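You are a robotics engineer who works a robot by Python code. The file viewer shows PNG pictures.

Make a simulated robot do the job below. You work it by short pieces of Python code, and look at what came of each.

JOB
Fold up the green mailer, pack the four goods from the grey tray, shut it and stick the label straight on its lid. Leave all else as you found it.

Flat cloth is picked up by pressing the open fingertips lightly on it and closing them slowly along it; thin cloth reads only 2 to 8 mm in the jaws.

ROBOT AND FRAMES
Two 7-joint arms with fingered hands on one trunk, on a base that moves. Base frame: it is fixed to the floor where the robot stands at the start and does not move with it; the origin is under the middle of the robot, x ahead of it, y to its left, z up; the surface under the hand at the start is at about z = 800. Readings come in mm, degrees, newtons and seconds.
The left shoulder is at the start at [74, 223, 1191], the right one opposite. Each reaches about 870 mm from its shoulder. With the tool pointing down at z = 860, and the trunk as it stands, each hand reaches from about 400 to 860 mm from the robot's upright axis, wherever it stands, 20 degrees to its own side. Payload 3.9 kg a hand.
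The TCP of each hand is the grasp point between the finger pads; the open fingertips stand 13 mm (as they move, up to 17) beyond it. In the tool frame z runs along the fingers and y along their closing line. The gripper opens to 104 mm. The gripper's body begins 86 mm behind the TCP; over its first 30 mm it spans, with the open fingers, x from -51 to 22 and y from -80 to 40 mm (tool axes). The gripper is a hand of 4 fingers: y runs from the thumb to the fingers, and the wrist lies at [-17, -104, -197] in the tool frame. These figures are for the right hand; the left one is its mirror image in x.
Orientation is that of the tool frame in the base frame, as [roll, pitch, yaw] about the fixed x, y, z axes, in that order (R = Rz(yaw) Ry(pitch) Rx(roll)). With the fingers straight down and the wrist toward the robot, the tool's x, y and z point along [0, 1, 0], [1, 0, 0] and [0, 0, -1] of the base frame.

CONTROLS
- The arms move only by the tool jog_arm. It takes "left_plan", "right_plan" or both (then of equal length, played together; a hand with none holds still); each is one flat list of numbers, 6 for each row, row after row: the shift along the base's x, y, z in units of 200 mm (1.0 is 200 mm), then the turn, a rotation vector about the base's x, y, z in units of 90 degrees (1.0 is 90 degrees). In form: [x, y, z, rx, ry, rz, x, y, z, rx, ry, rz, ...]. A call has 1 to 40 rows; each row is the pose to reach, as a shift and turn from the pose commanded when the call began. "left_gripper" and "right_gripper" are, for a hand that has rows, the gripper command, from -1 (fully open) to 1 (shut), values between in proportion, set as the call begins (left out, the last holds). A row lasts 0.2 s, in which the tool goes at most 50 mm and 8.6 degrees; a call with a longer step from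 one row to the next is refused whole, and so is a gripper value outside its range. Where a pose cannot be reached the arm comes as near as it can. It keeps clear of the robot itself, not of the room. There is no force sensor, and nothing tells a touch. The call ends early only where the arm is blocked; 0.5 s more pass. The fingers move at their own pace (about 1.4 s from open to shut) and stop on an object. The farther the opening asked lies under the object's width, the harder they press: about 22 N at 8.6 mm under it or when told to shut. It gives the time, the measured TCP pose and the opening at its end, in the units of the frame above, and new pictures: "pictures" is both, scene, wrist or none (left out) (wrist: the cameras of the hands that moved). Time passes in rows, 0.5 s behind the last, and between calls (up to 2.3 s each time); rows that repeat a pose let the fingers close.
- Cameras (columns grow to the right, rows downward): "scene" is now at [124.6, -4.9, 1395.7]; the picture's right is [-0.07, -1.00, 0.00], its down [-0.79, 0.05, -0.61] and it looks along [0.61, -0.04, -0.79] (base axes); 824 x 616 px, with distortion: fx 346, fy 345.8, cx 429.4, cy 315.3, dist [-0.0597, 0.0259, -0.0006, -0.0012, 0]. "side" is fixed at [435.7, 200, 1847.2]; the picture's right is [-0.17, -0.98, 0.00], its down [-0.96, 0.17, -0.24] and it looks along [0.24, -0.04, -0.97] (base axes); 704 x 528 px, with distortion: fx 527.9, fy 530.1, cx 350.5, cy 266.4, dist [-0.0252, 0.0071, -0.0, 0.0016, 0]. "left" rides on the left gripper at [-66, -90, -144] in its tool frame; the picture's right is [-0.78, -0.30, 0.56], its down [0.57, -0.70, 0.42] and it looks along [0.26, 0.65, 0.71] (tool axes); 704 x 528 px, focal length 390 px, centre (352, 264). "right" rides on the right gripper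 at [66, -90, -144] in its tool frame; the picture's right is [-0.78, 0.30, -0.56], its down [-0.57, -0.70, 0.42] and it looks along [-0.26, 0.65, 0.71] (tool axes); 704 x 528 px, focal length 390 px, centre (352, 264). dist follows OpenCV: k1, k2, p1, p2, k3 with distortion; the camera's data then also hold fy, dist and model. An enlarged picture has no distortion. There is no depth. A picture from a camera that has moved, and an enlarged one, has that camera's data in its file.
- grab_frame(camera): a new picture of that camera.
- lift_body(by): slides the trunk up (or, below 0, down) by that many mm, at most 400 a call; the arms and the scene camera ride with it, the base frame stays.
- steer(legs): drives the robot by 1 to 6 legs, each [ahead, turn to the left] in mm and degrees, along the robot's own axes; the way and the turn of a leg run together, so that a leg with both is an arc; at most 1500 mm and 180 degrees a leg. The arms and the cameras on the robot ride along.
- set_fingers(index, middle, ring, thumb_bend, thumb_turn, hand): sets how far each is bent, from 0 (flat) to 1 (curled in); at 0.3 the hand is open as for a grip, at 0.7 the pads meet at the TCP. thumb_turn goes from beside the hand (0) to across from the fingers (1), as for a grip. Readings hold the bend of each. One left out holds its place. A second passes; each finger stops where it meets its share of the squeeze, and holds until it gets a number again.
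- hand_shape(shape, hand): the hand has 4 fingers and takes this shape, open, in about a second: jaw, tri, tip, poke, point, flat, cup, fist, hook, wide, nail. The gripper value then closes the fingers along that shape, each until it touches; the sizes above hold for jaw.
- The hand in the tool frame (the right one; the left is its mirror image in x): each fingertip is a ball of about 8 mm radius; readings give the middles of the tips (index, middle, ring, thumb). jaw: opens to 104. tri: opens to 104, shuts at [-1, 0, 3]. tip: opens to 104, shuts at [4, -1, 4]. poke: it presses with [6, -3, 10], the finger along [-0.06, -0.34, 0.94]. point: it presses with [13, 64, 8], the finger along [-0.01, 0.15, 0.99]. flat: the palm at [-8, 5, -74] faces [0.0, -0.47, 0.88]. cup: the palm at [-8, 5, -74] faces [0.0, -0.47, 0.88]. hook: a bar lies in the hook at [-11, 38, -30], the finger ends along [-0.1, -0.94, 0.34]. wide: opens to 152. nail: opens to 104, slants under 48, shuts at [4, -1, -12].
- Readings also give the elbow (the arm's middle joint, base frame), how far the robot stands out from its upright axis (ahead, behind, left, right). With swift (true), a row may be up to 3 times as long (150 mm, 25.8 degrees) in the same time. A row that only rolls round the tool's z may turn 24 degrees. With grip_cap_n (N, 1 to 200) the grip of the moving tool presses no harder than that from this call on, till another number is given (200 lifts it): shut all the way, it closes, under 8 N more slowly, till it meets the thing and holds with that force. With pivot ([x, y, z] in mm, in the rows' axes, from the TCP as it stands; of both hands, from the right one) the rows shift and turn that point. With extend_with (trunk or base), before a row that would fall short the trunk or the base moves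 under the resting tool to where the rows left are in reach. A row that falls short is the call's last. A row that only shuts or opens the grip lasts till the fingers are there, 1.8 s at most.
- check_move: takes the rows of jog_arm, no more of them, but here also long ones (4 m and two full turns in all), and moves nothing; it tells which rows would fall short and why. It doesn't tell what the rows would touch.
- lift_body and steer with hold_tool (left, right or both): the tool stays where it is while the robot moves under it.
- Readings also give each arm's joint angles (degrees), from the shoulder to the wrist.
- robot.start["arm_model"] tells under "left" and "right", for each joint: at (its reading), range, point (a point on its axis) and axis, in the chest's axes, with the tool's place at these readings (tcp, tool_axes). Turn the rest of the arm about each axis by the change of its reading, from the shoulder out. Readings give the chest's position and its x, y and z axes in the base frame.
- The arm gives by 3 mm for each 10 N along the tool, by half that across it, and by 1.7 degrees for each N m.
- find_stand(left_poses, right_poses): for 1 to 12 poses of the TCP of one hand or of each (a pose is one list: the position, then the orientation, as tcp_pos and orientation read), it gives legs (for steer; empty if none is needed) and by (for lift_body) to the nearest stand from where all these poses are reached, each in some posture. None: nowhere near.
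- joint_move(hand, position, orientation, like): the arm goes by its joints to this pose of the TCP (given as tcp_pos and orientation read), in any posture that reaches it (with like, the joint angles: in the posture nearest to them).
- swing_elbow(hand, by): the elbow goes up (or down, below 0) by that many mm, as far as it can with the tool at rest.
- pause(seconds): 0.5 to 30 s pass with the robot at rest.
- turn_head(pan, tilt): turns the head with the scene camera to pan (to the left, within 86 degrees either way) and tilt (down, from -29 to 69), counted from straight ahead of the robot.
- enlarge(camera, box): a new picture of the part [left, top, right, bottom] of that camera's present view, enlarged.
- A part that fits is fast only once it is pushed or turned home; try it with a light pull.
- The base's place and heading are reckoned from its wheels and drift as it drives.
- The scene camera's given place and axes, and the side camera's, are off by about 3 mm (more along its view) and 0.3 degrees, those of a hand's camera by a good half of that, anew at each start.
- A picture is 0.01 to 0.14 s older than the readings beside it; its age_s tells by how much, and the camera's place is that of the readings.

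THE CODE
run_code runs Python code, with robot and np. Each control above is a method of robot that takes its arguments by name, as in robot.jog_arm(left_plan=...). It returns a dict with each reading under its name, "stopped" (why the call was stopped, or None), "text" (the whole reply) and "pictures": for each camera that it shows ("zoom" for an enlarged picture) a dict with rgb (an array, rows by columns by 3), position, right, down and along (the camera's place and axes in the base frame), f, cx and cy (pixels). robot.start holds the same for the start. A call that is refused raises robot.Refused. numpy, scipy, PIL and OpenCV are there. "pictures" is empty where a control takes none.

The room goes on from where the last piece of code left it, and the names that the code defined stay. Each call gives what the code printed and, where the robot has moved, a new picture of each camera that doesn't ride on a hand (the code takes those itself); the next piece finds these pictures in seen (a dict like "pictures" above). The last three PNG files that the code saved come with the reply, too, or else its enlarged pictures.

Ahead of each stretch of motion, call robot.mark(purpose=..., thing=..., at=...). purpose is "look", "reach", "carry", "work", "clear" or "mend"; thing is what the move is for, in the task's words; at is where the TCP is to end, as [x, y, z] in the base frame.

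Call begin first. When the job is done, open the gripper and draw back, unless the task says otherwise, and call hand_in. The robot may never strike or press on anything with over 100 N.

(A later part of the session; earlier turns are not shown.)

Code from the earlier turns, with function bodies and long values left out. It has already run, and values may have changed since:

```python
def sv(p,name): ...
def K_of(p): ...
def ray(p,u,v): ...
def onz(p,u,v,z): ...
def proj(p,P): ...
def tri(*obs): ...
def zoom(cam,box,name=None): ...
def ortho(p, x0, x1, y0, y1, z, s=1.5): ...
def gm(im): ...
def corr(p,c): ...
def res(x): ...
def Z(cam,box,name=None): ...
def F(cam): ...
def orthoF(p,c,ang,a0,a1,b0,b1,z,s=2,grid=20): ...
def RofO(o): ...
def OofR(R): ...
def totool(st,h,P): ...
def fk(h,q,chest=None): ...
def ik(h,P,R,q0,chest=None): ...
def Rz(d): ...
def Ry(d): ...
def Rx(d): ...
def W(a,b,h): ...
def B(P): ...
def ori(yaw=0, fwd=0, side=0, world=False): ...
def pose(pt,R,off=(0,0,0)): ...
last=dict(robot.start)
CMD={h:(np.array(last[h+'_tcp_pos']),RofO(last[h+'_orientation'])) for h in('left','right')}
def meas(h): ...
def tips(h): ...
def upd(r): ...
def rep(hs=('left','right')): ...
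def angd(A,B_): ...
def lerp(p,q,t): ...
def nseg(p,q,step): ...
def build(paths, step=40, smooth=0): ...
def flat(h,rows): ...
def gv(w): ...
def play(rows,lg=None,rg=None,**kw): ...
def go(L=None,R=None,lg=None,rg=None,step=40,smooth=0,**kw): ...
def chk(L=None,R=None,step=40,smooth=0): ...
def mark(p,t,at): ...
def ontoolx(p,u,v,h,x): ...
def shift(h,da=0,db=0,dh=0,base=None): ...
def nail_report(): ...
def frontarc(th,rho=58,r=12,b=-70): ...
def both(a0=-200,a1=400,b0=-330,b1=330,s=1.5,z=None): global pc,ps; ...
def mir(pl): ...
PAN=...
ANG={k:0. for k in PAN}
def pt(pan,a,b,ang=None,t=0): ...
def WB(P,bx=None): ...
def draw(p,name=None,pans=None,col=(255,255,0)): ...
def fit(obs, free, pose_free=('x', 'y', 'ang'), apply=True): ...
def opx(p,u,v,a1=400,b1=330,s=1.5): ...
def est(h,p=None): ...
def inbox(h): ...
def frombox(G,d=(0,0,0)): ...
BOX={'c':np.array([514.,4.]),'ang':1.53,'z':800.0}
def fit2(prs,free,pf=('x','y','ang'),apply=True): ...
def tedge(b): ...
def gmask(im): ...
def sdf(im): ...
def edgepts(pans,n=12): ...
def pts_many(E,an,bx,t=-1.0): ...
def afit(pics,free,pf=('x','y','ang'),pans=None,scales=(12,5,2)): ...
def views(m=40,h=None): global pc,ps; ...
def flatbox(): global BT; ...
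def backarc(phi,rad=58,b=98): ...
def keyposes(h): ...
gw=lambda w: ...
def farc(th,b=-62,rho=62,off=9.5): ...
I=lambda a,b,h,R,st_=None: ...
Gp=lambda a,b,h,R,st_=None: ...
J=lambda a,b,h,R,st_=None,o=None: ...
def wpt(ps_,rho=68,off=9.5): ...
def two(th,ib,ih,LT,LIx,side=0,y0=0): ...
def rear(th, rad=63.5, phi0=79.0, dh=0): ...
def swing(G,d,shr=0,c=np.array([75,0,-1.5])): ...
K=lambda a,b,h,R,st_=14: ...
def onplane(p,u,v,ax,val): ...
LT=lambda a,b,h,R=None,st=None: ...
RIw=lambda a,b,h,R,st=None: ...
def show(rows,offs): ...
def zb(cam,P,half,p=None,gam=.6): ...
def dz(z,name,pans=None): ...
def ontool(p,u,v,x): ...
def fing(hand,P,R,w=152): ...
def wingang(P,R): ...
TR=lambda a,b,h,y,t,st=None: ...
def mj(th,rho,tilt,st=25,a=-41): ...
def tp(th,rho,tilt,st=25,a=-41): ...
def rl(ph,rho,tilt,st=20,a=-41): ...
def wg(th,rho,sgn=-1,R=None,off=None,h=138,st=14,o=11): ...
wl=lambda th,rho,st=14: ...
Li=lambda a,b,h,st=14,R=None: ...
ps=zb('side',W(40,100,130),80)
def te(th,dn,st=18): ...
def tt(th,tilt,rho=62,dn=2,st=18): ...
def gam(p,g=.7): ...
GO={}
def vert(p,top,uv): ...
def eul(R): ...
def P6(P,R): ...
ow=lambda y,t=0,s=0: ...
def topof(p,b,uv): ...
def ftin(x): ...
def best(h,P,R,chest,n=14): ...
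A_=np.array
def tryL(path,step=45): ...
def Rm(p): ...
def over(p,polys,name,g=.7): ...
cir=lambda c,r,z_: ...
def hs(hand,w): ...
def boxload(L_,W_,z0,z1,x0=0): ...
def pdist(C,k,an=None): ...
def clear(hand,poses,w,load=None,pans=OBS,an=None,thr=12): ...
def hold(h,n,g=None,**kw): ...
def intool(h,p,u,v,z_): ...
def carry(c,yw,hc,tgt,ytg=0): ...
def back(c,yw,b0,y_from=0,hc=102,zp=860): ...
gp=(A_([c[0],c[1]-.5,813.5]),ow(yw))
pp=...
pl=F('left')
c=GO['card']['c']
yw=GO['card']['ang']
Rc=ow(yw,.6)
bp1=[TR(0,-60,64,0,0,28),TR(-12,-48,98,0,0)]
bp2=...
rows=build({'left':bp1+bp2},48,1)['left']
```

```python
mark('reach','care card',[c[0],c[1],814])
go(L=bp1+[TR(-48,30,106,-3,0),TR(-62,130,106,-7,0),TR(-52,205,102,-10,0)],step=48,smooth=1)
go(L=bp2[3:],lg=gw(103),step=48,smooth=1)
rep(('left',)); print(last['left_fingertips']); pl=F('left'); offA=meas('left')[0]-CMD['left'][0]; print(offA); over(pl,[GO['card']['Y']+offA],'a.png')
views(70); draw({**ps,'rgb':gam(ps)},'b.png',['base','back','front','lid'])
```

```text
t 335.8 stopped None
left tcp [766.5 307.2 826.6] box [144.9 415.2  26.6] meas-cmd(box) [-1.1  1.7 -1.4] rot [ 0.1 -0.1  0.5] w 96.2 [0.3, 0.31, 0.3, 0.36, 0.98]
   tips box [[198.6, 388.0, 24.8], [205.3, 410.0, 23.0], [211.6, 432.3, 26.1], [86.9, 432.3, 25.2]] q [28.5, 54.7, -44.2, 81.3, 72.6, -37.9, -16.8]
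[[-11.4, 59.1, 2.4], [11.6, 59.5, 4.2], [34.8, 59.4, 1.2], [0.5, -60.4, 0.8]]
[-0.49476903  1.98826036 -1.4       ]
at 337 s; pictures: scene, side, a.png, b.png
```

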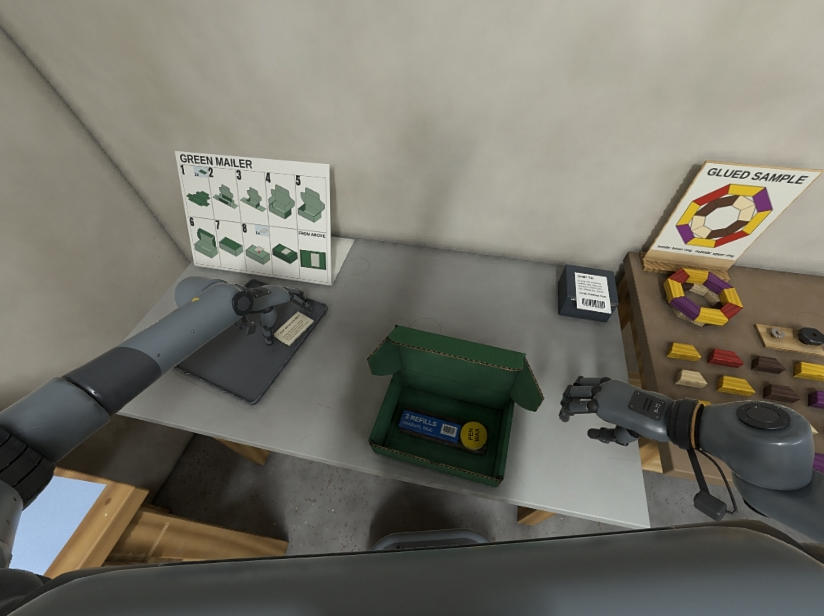

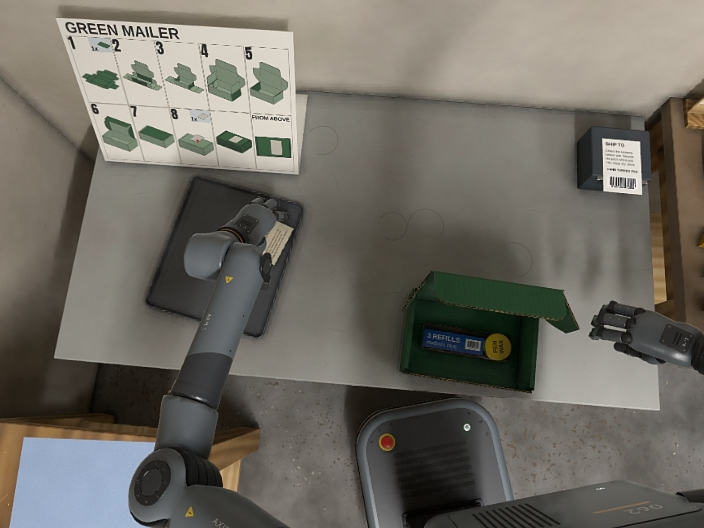

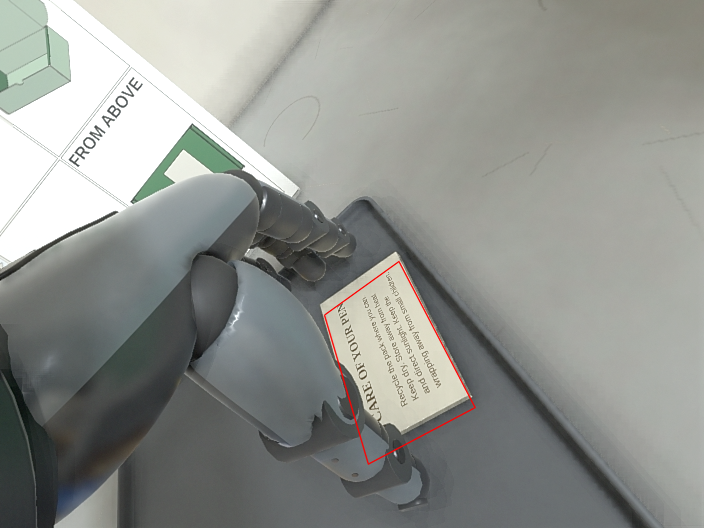

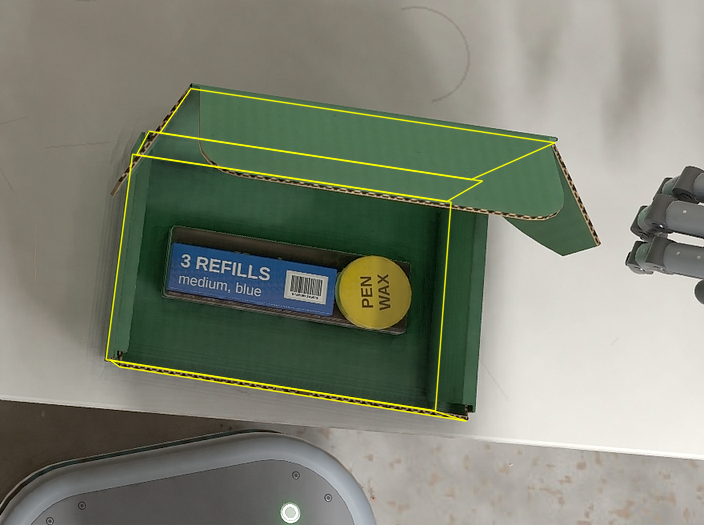

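```python
zc=Z('left',[280,220,520,400+0]); sv(zc,'a.png'); zd=Z('left',[330,370,530,520]); sv(zd,'b.png')
gc=Z('scene',[250,280,340,360]); over(gc,[GO['card']['Y']],'c.png')
print(B(zc['position']), (zc['position']-meas('left')[0])@meas('left')[1])
```

```text
[ 37.80798773 378.44123002 168.7       ] [ -64.52318986  -91.34468115 -143.17722304]
at 340 s; pictures: a.png, b.png, c.png
```

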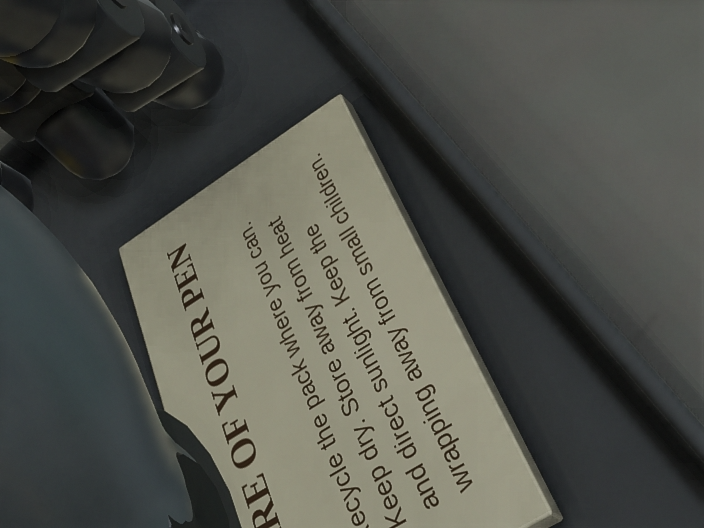

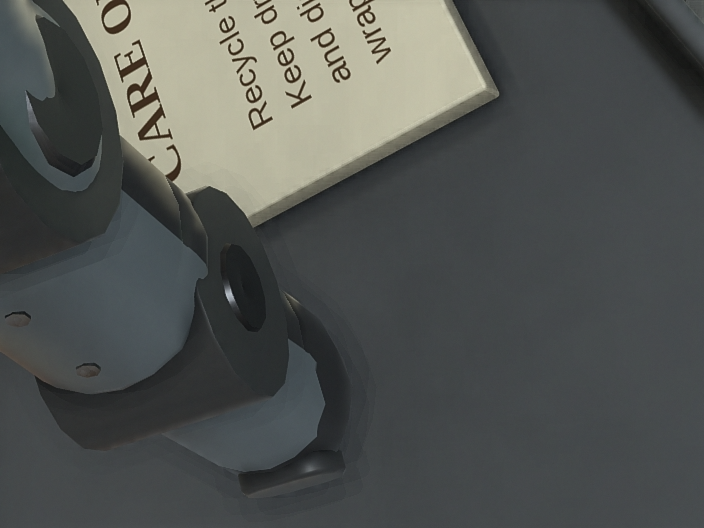

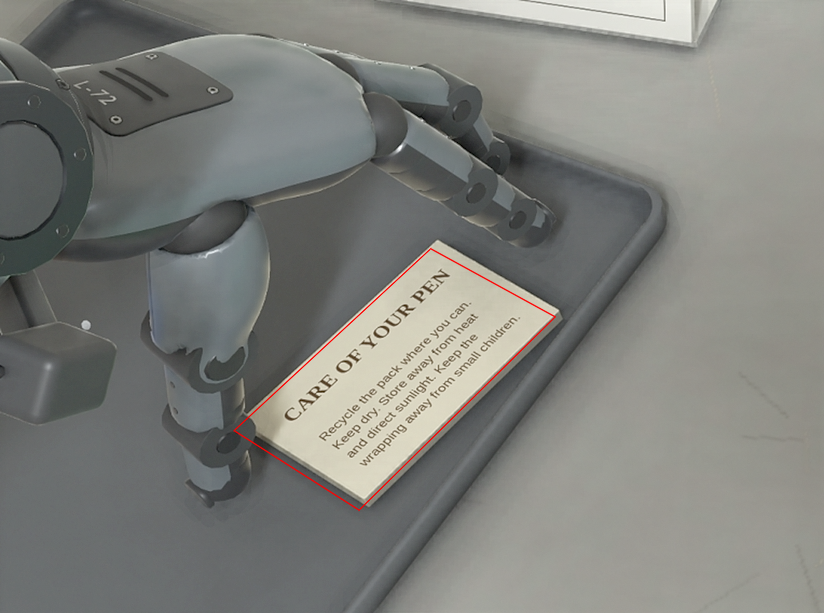

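```python
for z_ in(18,20,22,24,26):
    q=[intool('left',zc,341,95,z_),intool('left',zc,120,247,z_),intool('left',zd,487,90,z_)]
    print(z_,'W',np.linalg.norm(q[0]-q[1]).round(1),'L',np.linalg.norm(q[0]-q[2]).round(1),'centre',((q[1]+q[2])/2).round(1),'ang',np.degrees(np.arctan2(*(q[0]-q[2])[:2])).round(1))
```

```text
18 W 53.7 L 83.4 centre [-2.4  2.6 18. ] ang -1.2
20 W 54.4 L 84.5 centre [-1.7  3.7 20. ] ang -1.2
22 W 55.1 L 85.5 centre [-0.9  4.9 22. ] ang -1.3
24 W 55.8 L 86.6 centre [-0.2  6.1 24. ] ang -1.3
26 W 56.4 L 87.6 centre [ 0.6  7.2 26. ] ang -1.2
at 340 s; pictures: none, as the robot has not moved
```

```python
P0=CMD['left'][0]+CMD['left'][1]@A_([-.9,4.9,0]); Rc=ow(yw-1.3,1.0)
go(L=[(A_([P0[0],P0[1],821]),Rc,9),(A_([P0[0],P0[1],814]),Rc,3.6)])
rep(('left',)); print(last['left_fingertips'])
zc=Z('left',[250,190,530,400]); sv(gam(zc),'a.png')
hold('left',7,gw(72))
rep(('left',))
pl=F('left'); sv(gam(pl),'b.png'); gc=Z('scene',[255,295,325,355]); sv(gam(gc),'c.png')
```

```text
t 342.5 stopped None
left tcp [770.4 304.4 816.3] box [149.5 413.8  16.3] meas-cmd(box) [-1.   2.6  2.3] rot [ 0.3 -0.1  0.9] w 96.2 [0.3, 0.3, 0.3, 0.36, 0.98]
   tips box [[202.8, 385.8, 14.8], [209.8, 407.7, 13.1], [216.4, 429.9, 16.2], [91.8, 431.8, 14.6]] q [29.3, 52.6, -44.7, 78.1, 73.8, -37.2, -20.1]
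[[-11.4, 59.1, 2.4], [11.6, 59.5, 4.2], [34.8, 59.4, 1.2], [0.5, -60.4, 0.8]]
t 344.8 w 78.6 [0.39, 0.4, 0.45, 0.4, 0.99] [[-10.0, 47.3, 3.5], [10.8, 47.1, 3.2], [33.3, 40.3, 0.1], [0.9, -48.3, 3.3]]
t 344.8 stopped None
left tcp [770.5 304.6 815.5] box [149.5 414.   15.5] meas-cmd(box) [-0.9  2.8  1.5] rot [0.3 0.1 1. ] w 78.6 [0.39, 0.4, 0.45, 0.4, 0.99]
   tips box [[191.9, 390.8, 12.5], [197.7, 410.8, 12.9], [197.7, 434.3, 16.0], [103.6, 428.8, 11.6]] q [29.3, 52.6, -44.7, 78.3, 73.6, -37.5, -19.7]
at 345 s; pictures: scene, side, a.png, b.png, c.png
```

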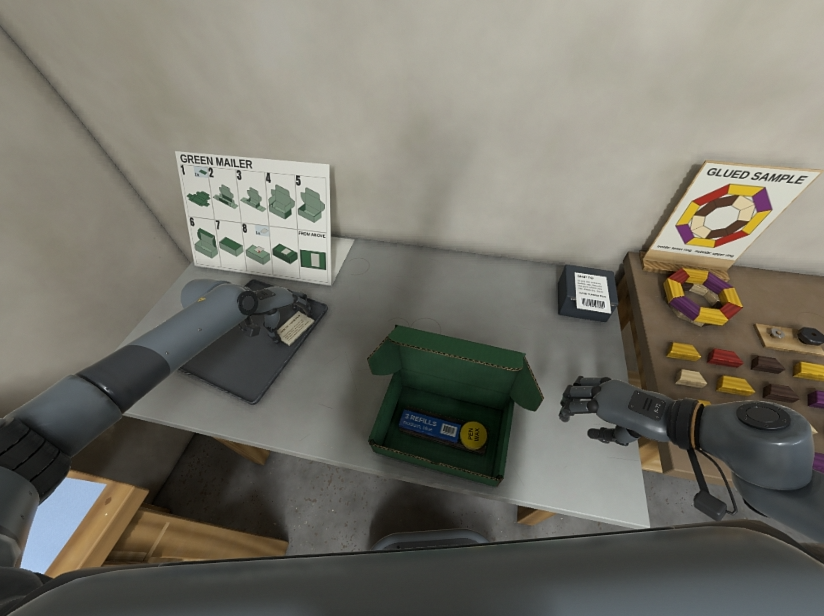

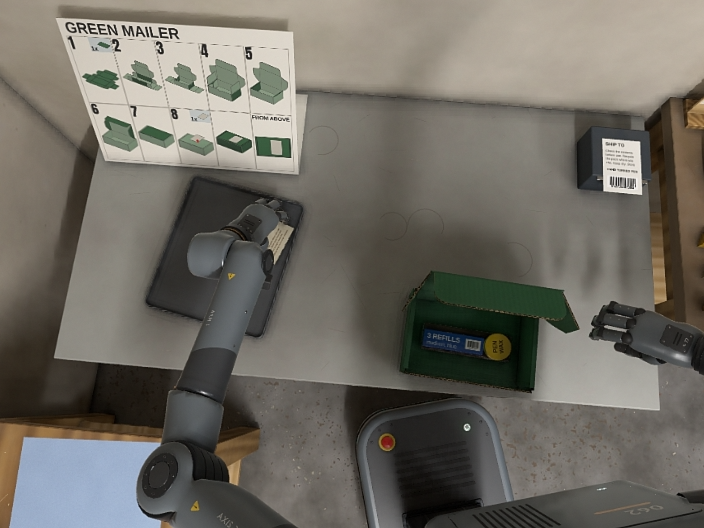

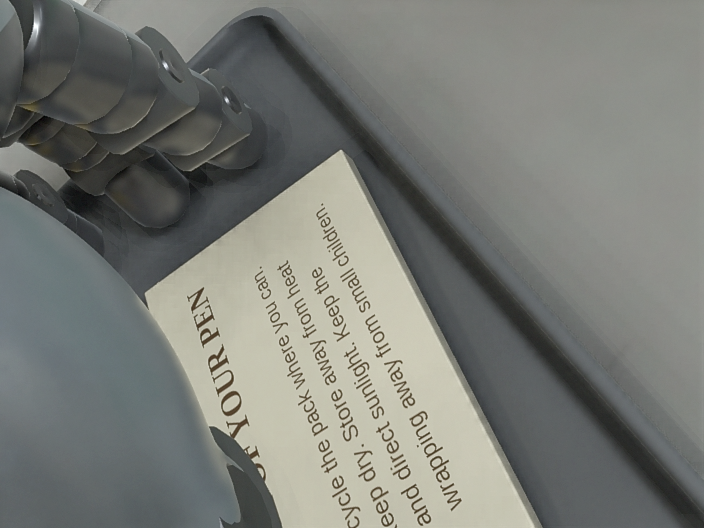

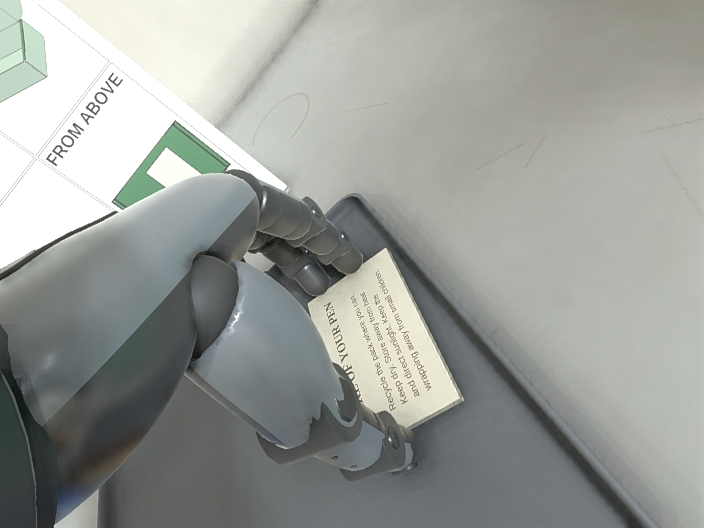

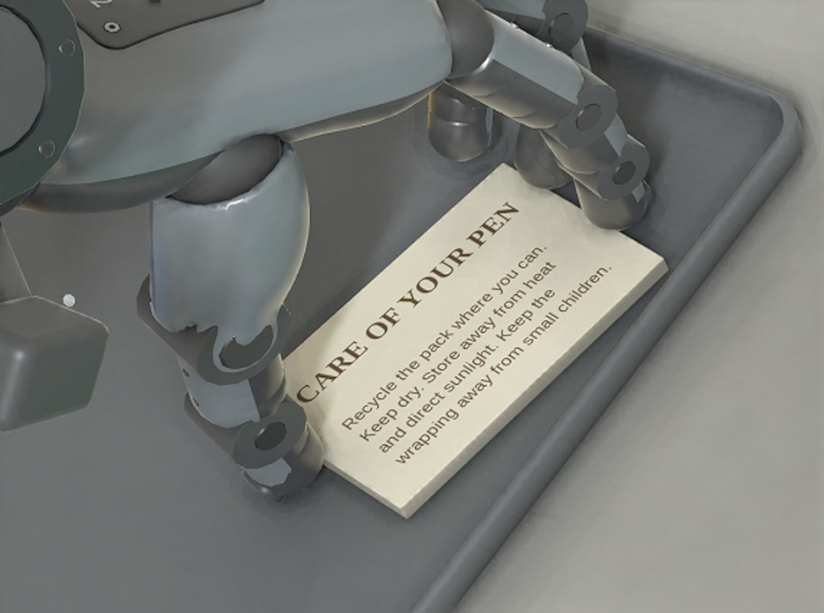

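```python
import inspect
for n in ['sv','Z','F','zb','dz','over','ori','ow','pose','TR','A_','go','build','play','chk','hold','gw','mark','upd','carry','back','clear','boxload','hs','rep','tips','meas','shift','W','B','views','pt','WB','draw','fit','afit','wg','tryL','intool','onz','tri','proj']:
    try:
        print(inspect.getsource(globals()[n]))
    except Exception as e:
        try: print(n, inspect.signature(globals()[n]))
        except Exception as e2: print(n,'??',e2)
print(BOX); print(ANG); print(PAN.keys()); print(GO)
```

```text
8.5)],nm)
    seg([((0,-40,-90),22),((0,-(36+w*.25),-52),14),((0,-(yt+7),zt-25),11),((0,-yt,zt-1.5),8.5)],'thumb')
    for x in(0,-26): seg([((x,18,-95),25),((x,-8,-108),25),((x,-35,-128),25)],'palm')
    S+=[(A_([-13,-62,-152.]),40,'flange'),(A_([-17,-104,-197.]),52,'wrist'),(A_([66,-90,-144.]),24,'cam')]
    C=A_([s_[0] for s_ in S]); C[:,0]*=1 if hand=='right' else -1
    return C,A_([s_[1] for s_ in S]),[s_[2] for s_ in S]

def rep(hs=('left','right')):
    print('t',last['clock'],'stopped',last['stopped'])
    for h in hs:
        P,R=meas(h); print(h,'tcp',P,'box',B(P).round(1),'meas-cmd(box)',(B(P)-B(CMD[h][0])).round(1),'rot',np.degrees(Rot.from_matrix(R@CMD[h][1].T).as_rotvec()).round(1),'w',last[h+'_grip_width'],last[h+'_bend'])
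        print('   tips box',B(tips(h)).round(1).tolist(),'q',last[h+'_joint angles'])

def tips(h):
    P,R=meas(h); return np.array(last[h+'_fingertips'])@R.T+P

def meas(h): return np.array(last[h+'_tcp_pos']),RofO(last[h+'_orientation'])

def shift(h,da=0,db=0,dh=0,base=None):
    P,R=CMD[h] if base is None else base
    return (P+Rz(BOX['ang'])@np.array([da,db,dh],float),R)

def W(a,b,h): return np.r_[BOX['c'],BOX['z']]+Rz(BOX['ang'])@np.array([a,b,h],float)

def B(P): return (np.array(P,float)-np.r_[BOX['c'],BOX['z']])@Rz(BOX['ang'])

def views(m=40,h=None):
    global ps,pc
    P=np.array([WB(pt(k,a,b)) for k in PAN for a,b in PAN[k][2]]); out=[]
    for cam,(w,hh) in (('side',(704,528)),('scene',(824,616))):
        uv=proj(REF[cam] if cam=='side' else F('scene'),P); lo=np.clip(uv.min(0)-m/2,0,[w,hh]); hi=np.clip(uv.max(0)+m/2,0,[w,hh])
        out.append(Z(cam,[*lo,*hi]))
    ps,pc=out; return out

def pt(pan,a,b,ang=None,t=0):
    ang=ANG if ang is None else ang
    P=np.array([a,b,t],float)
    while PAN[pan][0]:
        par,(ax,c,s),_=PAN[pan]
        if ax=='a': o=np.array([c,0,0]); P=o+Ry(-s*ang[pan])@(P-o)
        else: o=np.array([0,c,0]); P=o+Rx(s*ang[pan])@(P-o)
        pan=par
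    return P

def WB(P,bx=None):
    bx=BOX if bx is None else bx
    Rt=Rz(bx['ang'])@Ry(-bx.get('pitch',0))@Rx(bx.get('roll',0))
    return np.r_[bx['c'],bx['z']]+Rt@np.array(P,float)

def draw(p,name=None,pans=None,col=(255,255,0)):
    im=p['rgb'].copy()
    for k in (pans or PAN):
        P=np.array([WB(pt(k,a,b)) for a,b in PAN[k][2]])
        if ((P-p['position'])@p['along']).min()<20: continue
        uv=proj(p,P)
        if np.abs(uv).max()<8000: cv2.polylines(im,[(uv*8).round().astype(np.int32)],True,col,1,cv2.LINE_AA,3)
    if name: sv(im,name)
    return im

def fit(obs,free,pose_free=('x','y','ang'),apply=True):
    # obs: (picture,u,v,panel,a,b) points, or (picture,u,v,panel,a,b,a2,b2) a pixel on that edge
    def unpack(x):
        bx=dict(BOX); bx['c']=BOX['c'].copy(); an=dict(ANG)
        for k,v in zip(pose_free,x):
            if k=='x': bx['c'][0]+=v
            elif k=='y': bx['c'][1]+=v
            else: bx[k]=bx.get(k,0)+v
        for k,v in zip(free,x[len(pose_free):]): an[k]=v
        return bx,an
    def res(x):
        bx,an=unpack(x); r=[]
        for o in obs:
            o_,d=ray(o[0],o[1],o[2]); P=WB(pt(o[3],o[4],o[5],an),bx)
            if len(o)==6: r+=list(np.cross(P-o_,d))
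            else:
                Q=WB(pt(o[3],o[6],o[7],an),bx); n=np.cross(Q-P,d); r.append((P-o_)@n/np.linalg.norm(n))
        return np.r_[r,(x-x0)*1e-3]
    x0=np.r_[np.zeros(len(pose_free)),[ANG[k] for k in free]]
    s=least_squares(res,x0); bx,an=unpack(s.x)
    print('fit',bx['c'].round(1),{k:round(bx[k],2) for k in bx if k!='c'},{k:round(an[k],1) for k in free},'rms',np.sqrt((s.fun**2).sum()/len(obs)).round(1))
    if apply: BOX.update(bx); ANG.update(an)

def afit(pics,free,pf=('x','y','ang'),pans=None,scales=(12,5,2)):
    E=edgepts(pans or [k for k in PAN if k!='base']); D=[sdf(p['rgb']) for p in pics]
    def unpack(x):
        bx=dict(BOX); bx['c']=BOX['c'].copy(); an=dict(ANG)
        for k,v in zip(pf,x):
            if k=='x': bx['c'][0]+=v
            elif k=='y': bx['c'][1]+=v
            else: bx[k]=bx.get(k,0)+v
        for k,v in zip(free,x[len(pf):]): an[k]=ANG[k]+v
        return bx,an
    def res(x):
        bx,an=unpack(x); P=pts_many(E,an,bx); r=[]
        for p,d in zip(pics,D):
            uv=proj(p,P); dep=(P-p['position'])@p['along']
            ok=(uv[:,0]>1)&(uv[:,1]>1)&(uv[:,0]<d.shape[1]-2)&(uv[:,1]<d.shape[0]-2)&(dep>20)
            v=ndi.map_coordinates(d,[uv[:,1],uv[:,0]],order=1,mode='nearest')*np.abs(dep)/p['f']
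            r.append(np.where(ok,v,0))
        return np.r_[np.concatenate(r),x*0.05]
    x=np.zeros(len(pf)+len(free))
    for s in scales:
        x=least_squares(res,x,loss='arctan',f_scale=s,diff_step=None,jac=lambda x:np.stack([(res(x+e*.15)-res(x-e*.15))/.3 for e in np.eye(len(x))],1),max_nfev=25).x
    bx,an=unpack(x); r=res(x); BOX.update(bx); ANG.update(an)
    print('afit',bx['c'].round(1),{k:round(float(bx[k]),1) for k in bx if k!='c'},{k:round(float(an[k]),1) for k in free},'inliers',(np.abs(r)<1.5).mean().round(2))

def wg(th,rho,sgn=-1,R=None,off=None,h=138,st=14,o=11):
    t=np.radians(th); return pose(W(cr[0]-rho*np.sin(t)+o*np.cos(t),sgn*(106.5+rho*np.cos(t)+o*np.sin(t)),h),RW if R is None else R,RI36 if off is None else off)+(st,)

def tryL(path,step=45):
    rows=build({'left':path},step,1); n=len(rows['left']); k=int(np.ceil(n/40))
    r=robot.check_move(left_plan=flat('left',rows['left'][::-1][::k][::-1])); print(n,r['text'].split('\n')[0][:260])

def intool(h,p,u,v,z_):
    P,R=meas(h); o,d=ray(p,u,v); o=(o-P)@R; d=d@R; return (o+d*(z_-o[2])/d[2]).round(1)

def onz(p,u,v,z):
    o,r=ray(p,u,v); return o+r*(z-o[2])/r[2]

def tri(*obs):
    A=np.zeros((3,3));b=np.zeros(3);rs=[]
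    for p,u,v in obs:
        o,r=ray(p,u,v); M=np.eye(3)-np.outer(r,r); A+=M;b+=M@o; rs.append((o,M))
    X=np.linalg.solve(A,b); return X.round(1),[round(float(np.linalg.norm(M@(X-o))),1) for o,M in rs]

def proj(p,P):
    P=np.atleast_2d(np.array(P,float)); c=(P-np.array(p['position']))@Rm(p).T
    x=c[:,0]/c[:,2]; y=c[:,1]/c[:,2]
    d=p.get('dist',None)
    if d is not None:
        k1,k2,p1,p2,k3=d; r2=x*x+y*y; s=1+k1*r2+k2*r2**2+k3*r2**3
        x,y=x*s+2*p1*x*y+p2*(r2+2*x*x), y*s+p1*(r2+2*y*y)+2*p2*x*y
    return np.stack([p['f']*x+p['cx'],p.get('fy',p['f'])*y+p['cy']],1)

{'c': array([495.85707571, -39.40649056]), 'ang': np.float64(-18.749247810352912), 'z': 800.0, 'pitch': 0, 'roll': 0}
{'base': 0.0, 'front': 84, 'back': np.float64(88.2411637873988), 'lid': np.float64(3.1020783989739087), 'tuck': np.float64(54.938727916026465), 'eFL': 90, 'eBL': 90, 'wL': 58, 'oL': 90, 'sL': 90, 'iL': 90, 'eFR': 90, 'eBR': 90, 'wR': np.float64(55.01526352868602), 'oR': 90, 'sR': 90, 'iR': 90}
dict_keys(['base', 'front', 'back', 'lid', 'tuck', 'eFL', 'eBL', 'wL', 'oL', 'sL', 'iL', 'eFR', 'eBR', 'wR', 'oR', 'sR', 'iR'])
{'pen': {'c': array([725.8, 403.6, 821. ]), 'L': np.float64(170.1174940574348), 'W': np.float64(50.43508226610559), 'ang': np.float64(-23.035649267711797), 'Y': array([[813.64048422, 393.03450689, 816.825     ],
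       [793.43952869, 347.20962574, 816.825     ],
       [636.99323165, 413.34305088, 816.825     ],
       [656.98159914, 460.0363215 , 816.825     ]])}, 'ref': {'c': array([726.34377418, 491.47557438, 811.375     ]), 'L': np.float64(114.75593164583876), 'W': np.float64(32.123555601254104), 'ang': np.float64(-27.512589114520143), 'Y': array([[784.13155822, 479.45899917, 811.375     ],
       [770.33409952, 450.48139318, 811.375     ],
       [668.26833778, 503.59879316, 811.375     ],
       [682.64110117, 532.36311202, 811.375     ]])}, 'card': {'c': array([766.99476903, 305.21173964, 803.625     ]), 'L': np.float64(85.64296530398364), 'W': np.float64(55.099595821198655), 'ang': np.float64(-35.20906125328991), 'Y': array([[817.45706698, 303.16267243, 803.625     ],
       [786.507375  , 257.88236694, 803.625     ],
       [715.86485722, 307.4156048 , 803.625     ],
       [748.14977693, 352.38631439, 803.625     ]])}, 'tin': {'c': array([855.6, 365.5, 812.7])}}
at 345 s; pictures: none, as the robot has not moved
```

```python
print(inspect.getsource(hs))
for k in PAN: print(k,PAN[k])
p1=F('scene'); p2=F('side'); p3=F('left')
sv(p1['rgb'],'a'); sv(p2['rgb'],'b'); sv(p3['rgb'],'c')
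rep()
```

```text
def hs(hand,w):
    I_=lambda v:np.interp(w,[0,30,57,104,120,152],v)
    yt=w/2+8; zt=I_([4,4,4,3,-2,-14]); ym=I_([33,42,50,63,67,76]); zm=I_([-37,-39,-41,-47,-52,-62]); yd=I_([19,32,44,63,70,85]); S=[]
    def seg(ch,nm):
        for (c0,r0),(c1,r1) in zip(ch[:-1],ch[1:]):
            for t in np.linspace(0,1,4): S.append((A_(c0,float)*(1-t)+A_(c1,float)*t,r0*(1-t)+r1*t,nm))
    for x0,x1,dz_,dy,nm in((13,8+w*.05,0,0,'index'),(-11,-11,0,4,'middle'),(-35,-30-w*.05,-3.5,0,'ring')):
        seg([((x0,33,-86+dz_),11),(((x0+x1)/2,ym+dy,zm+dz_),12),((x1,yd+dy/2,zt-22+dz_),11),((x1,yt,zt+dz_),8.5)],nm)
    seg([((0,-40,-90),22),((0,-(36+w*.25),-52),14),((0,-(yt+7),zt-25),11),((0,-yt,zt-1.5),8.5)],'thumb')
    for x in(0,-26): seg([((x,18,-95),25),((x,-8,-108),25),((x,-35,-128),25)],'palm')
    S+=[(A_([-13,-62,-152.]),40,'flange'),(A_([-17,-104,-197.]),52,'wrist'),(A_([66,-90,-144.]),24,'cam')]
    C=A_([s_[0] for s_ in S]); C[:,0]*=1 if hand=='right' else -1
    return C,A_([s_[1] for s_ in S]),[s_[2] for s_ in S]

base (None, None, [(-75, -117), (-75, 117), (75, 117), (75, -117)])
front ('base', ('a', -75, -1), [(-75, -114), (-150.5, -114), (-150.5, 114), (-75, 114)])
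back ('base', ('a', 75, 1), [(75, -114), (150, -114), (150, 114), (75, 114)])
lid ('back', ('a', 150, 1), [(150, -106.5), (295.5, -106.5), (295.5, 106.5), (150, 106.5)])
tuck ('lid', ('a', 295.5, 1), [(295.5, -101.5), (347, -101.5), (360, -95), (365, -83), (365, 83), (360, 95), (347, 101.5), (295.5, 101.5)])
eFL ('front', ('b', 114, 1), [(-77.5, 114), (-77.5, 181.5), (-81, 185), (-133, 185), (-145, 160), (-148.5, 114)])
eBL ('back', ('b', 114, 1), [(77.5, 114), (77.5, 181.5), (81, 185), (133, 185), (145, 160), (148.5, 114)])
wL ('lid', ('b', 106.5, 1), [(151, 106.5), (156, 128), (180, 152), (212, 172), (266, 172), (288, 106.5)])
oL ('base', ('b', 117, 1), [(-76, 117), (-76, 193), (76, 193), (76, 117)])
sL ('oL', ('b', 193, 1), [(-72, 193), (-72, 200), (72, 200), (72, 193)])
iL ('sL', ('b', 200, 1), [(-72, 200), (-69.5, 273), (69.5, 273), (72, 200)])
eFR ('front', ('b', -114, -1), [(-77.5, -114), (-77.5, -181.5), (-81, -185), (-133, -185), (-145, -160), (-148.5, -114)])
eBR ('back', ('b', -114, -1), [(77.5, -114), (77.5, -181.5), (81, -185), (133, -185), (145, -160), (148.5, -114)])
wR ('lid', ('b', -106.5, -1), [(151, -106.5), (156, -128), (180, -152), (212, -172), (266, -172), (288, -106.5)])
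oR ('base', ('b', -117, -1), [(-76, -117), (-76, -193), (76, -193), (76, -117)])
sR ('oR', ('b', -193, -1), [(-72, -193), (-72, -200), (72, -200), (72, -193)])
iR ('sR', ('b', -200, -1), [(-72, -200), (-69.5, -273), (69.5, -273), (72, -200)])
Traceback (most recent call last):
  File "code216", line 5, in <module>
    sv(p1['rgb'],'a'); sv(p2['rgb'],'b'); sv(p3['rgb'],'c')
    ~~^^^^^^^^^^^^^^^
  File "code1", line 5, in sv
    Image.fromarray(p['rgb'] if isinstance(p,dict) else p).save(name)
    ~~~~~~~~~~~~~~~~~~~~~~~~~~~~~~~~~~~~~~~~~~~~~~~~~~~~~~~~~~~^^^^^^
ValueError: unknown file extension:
at 345 s; pictures: none, as the robot has not moved
```

```python
sv(p1,'a.png'); sv(p2,'b.png'); sv(p3,'c.png')
rep()
```

```text
t 344.8 stopped None
left tcp [770.5 304.6 815.5] box [149.5 414.   15.5] meas-cmd(box) [-0.9  2.8  1.5] rot [0.3 0.1 1. ] w 78.6 [0.39, 0.4, 0.45, 0.4, 0.99]
   tips box [[191.9, 390.8, 12.5], [197.7, 410.8, 12.9], [197.7, 434.3, 16.0], [103.6, 428.8, 11.6]] q [29.3, 52.6, -44.7, 78.3, 73.6, -37.5, -19.7]
right tcp [ 451.  -257.5  935. ] box [  27.6 -220.9  135. ] meas-cmd(box) [0.9 0.4 0. ] rot [-0.1 -0.2 -0.1] w 36.8 [0.57, 0.57, 0.57, 0.56, 1.0]
   tips box [[28.2, -194.1, 138.2], [46.6, -202.2, 139.5], [66.5, -209.9, 141.7], [17.9, -242.7, 125.0]] q [-61.0, 76.9, 5.5, 128.2, -38.8, 19.5, 76.7]
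at 345 s; pictures: a.png, b.png, c.png
```

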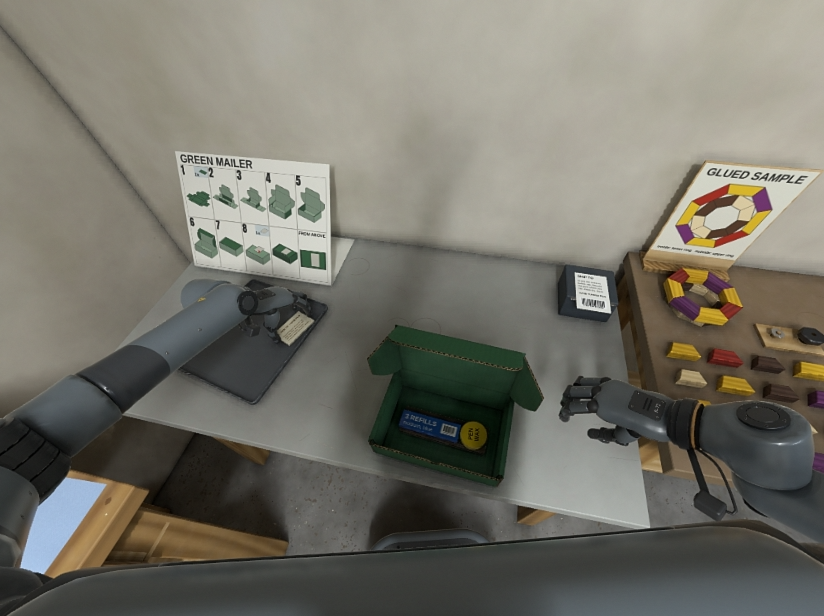

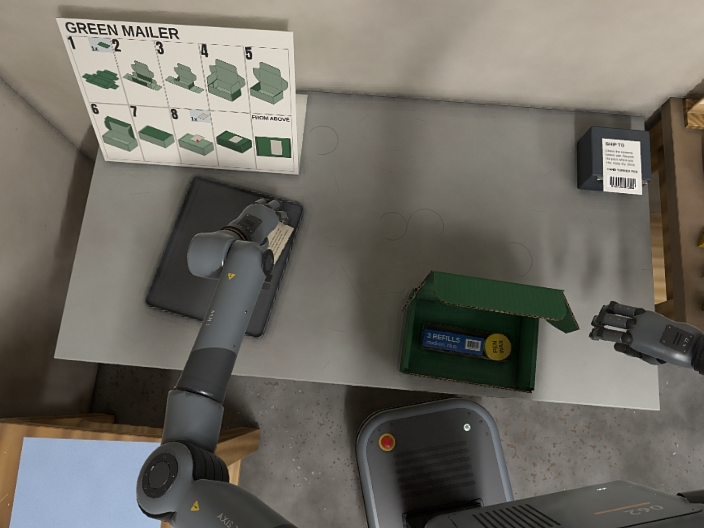

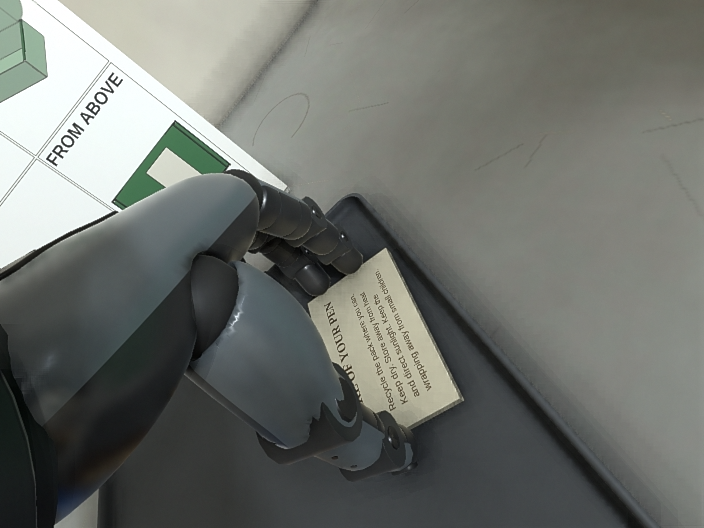

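```python
P,R=CMD['left']
mark('carry','care card',P+[0,0,40])
rows={'left':[(P+[0,0,d],R) for d in (3,8,15,24,34,44)]}
r=play(rows,pictures='wrist'); rep(('left',)); print(last['left_fingertips'])
p3=r['pictures']['left']; sv(p3,'c.png')
z=zb('scene',meas('left')[0],60); dz(z,'a.png')
```

```text
t 346.5 stopped None
left tcp [769.9 303.5 857.7] box [149.3 412.8  57.7] meas-cmd(box) [-1.1  1.6 -0.3] rot [0.3 0.1 0.9] w 72.4 [0.42, 0.42, 0.42, 0.43, 0.99]
   tips box [[188.7, 390.0, 54.7], [195.5, 410.5, 54.2], [201.2, 431.1, 58.1], [106.2, 425.6, 54.4]] q [29.2, 56.9, -42.7, 85.1, 72.7, -40.7, -15.1]
[[-10.4, 44.3, 3.5], [11.2, 44.9, 4.1], [32.6, 44.4, 0.3], [-0.2, -45.0, 2.7]]
at 346 s; pictures: scene, side, c.png, a.png
```

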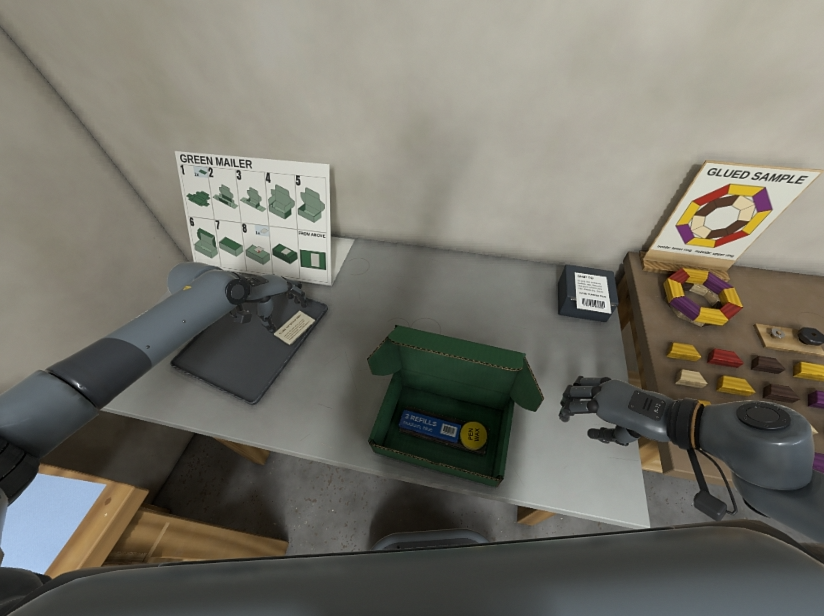

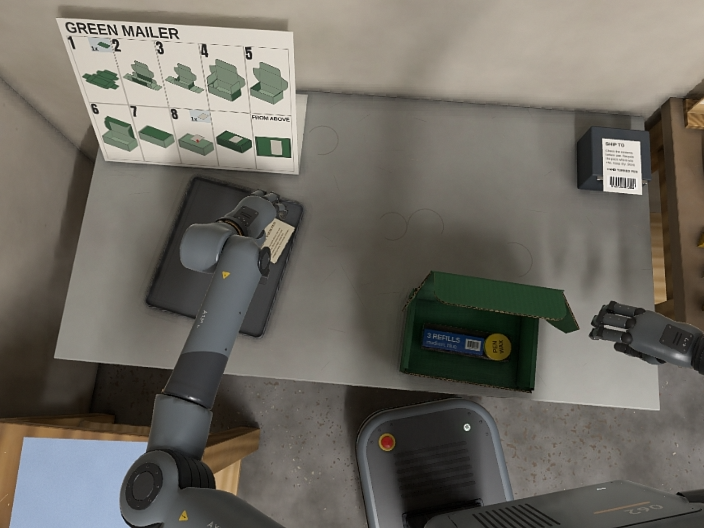

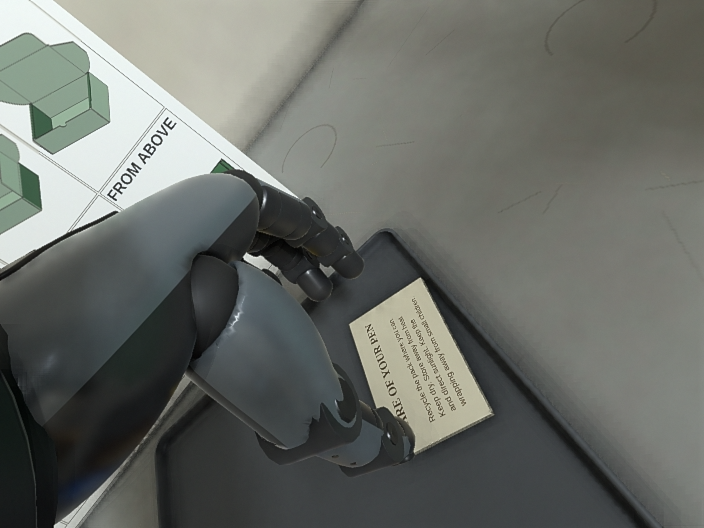

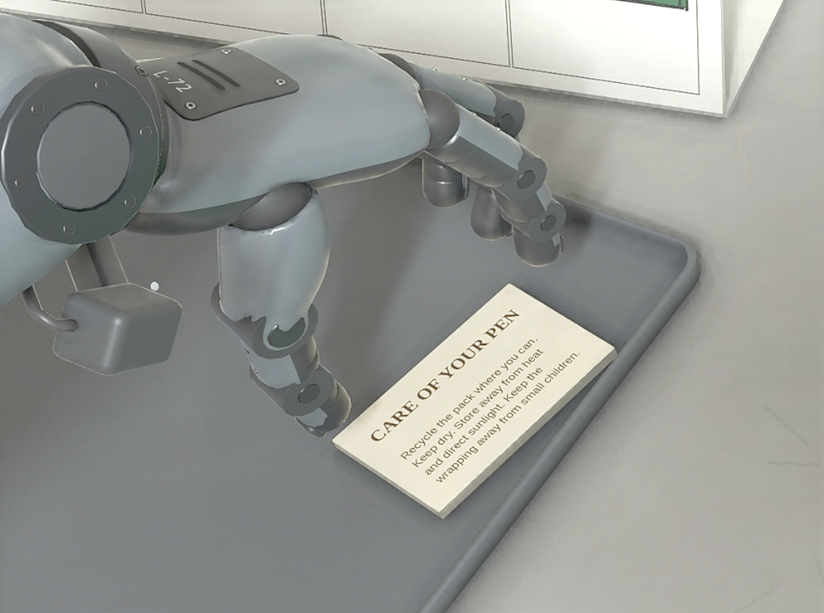

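```python
z1=Z('left',[270,210,400,310]); sv(gam(z1,.5),'a.png')
z2=Z('left',[340,380,470,480]); sv(gam(z2,.5),'b.png')
z3=Z('scene',[255,280,335,350]); sv(gam(z3,.6),'c.png')
```

```text
at 346 s; pictures: a.png, b.png, c.png
```

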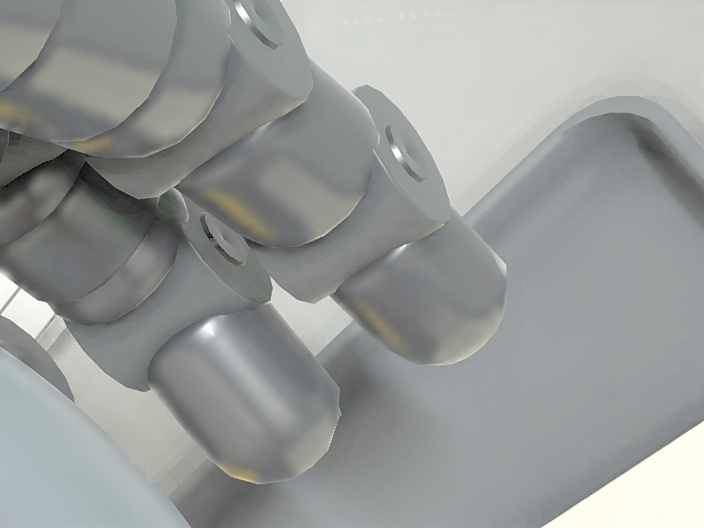

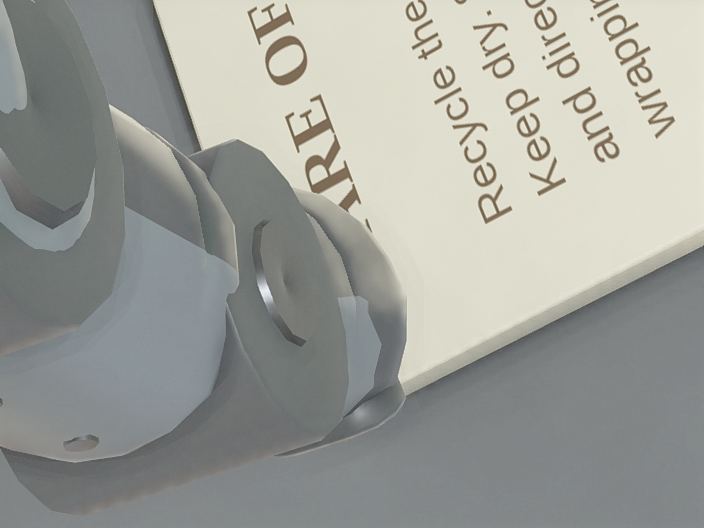

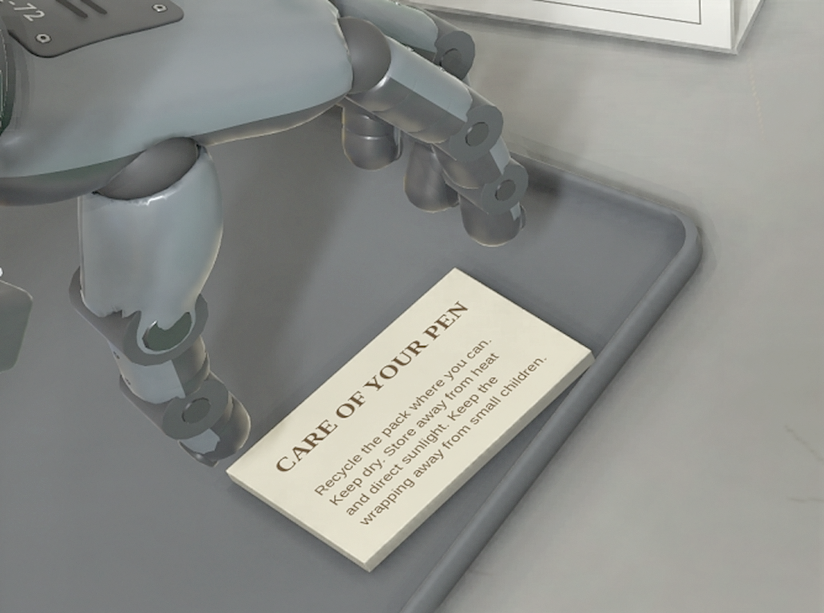

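```python
pr=F('right'); sv(pr,'a.png')
T=tips('right'); uv=proj(pr,T); print(uv)
z1=Z('right',[uv[3,0]-65,uv[3,1]-50,uv[3,0]+65,uv[3,1]+50]); sv(gam(z1,.5),'b.png')
z2=zb('scene',T[[0,3]].mean(0),50); sv(gam(z2,.5),'c.png')
```

```text
[[342.58838722 293.9859272 ]
 [374.56158787 315.10583314]
 [408.25837459 334.6164597 ]
 [321.87920403 394.30335102]]
at 346 s; pictures: a.png, b.png, c.png
```

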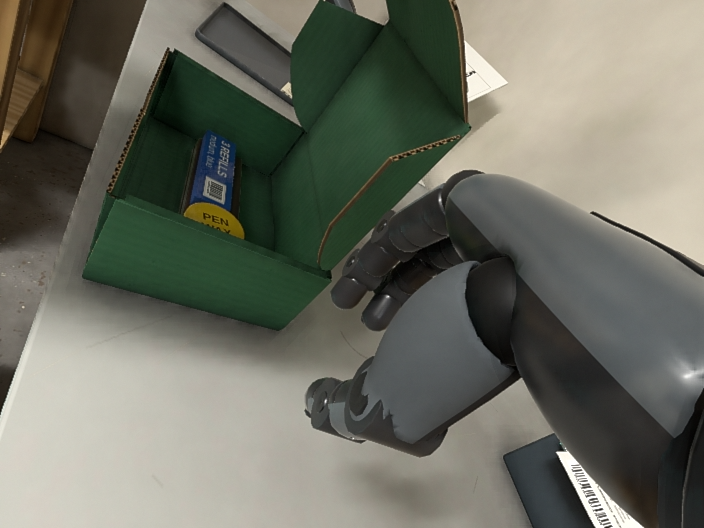

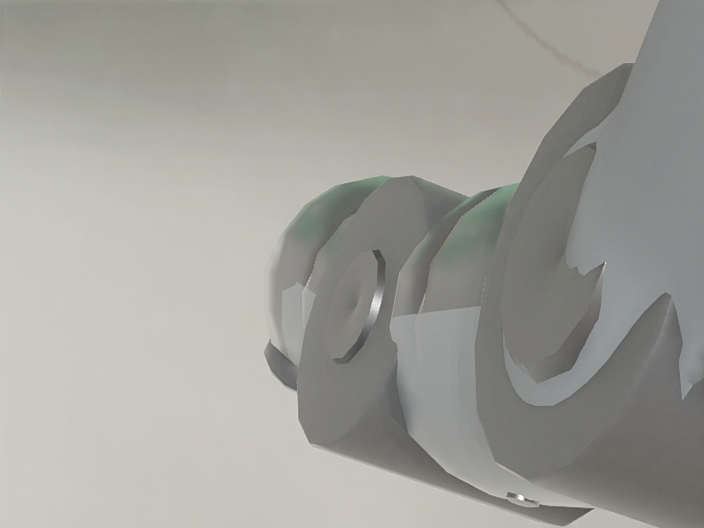

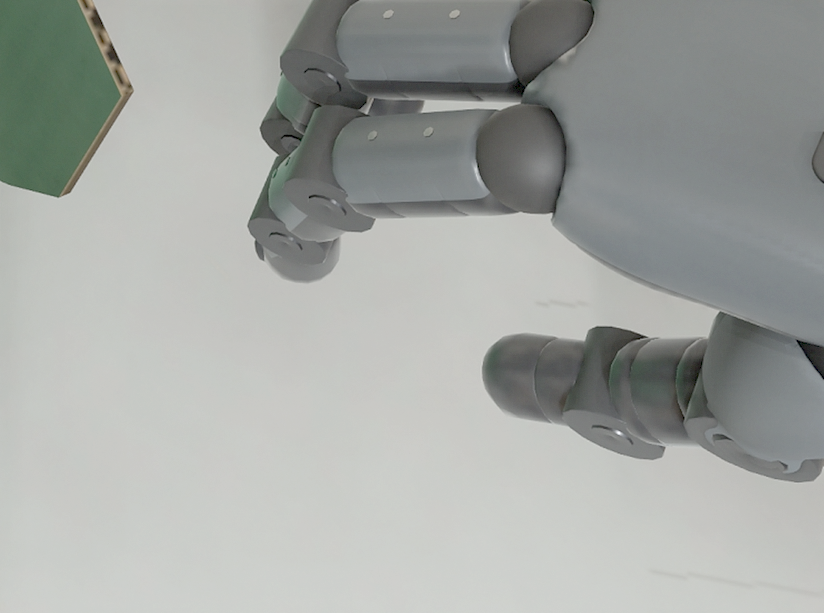

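```python
zl=Z('left',[330,215,570,395+70]); sv(gam(zl,.55),'a.png'); print(zl['rgb'].shape)
zs=Z('scene',[262,292,332,352]); sv(gam(zs,.55),'b.png'); print(zs['rgb'].shape)
zd=Z('side',[235,190,325,280]); sv(gam(zd,.55),'c.png'); print(zd['rgb'].shape)
```

```text
(528, 704, 3)
(613, 824, 3)
(525, 704, 3)
at 346 s; pictures: a.png, b.png, c.png
```

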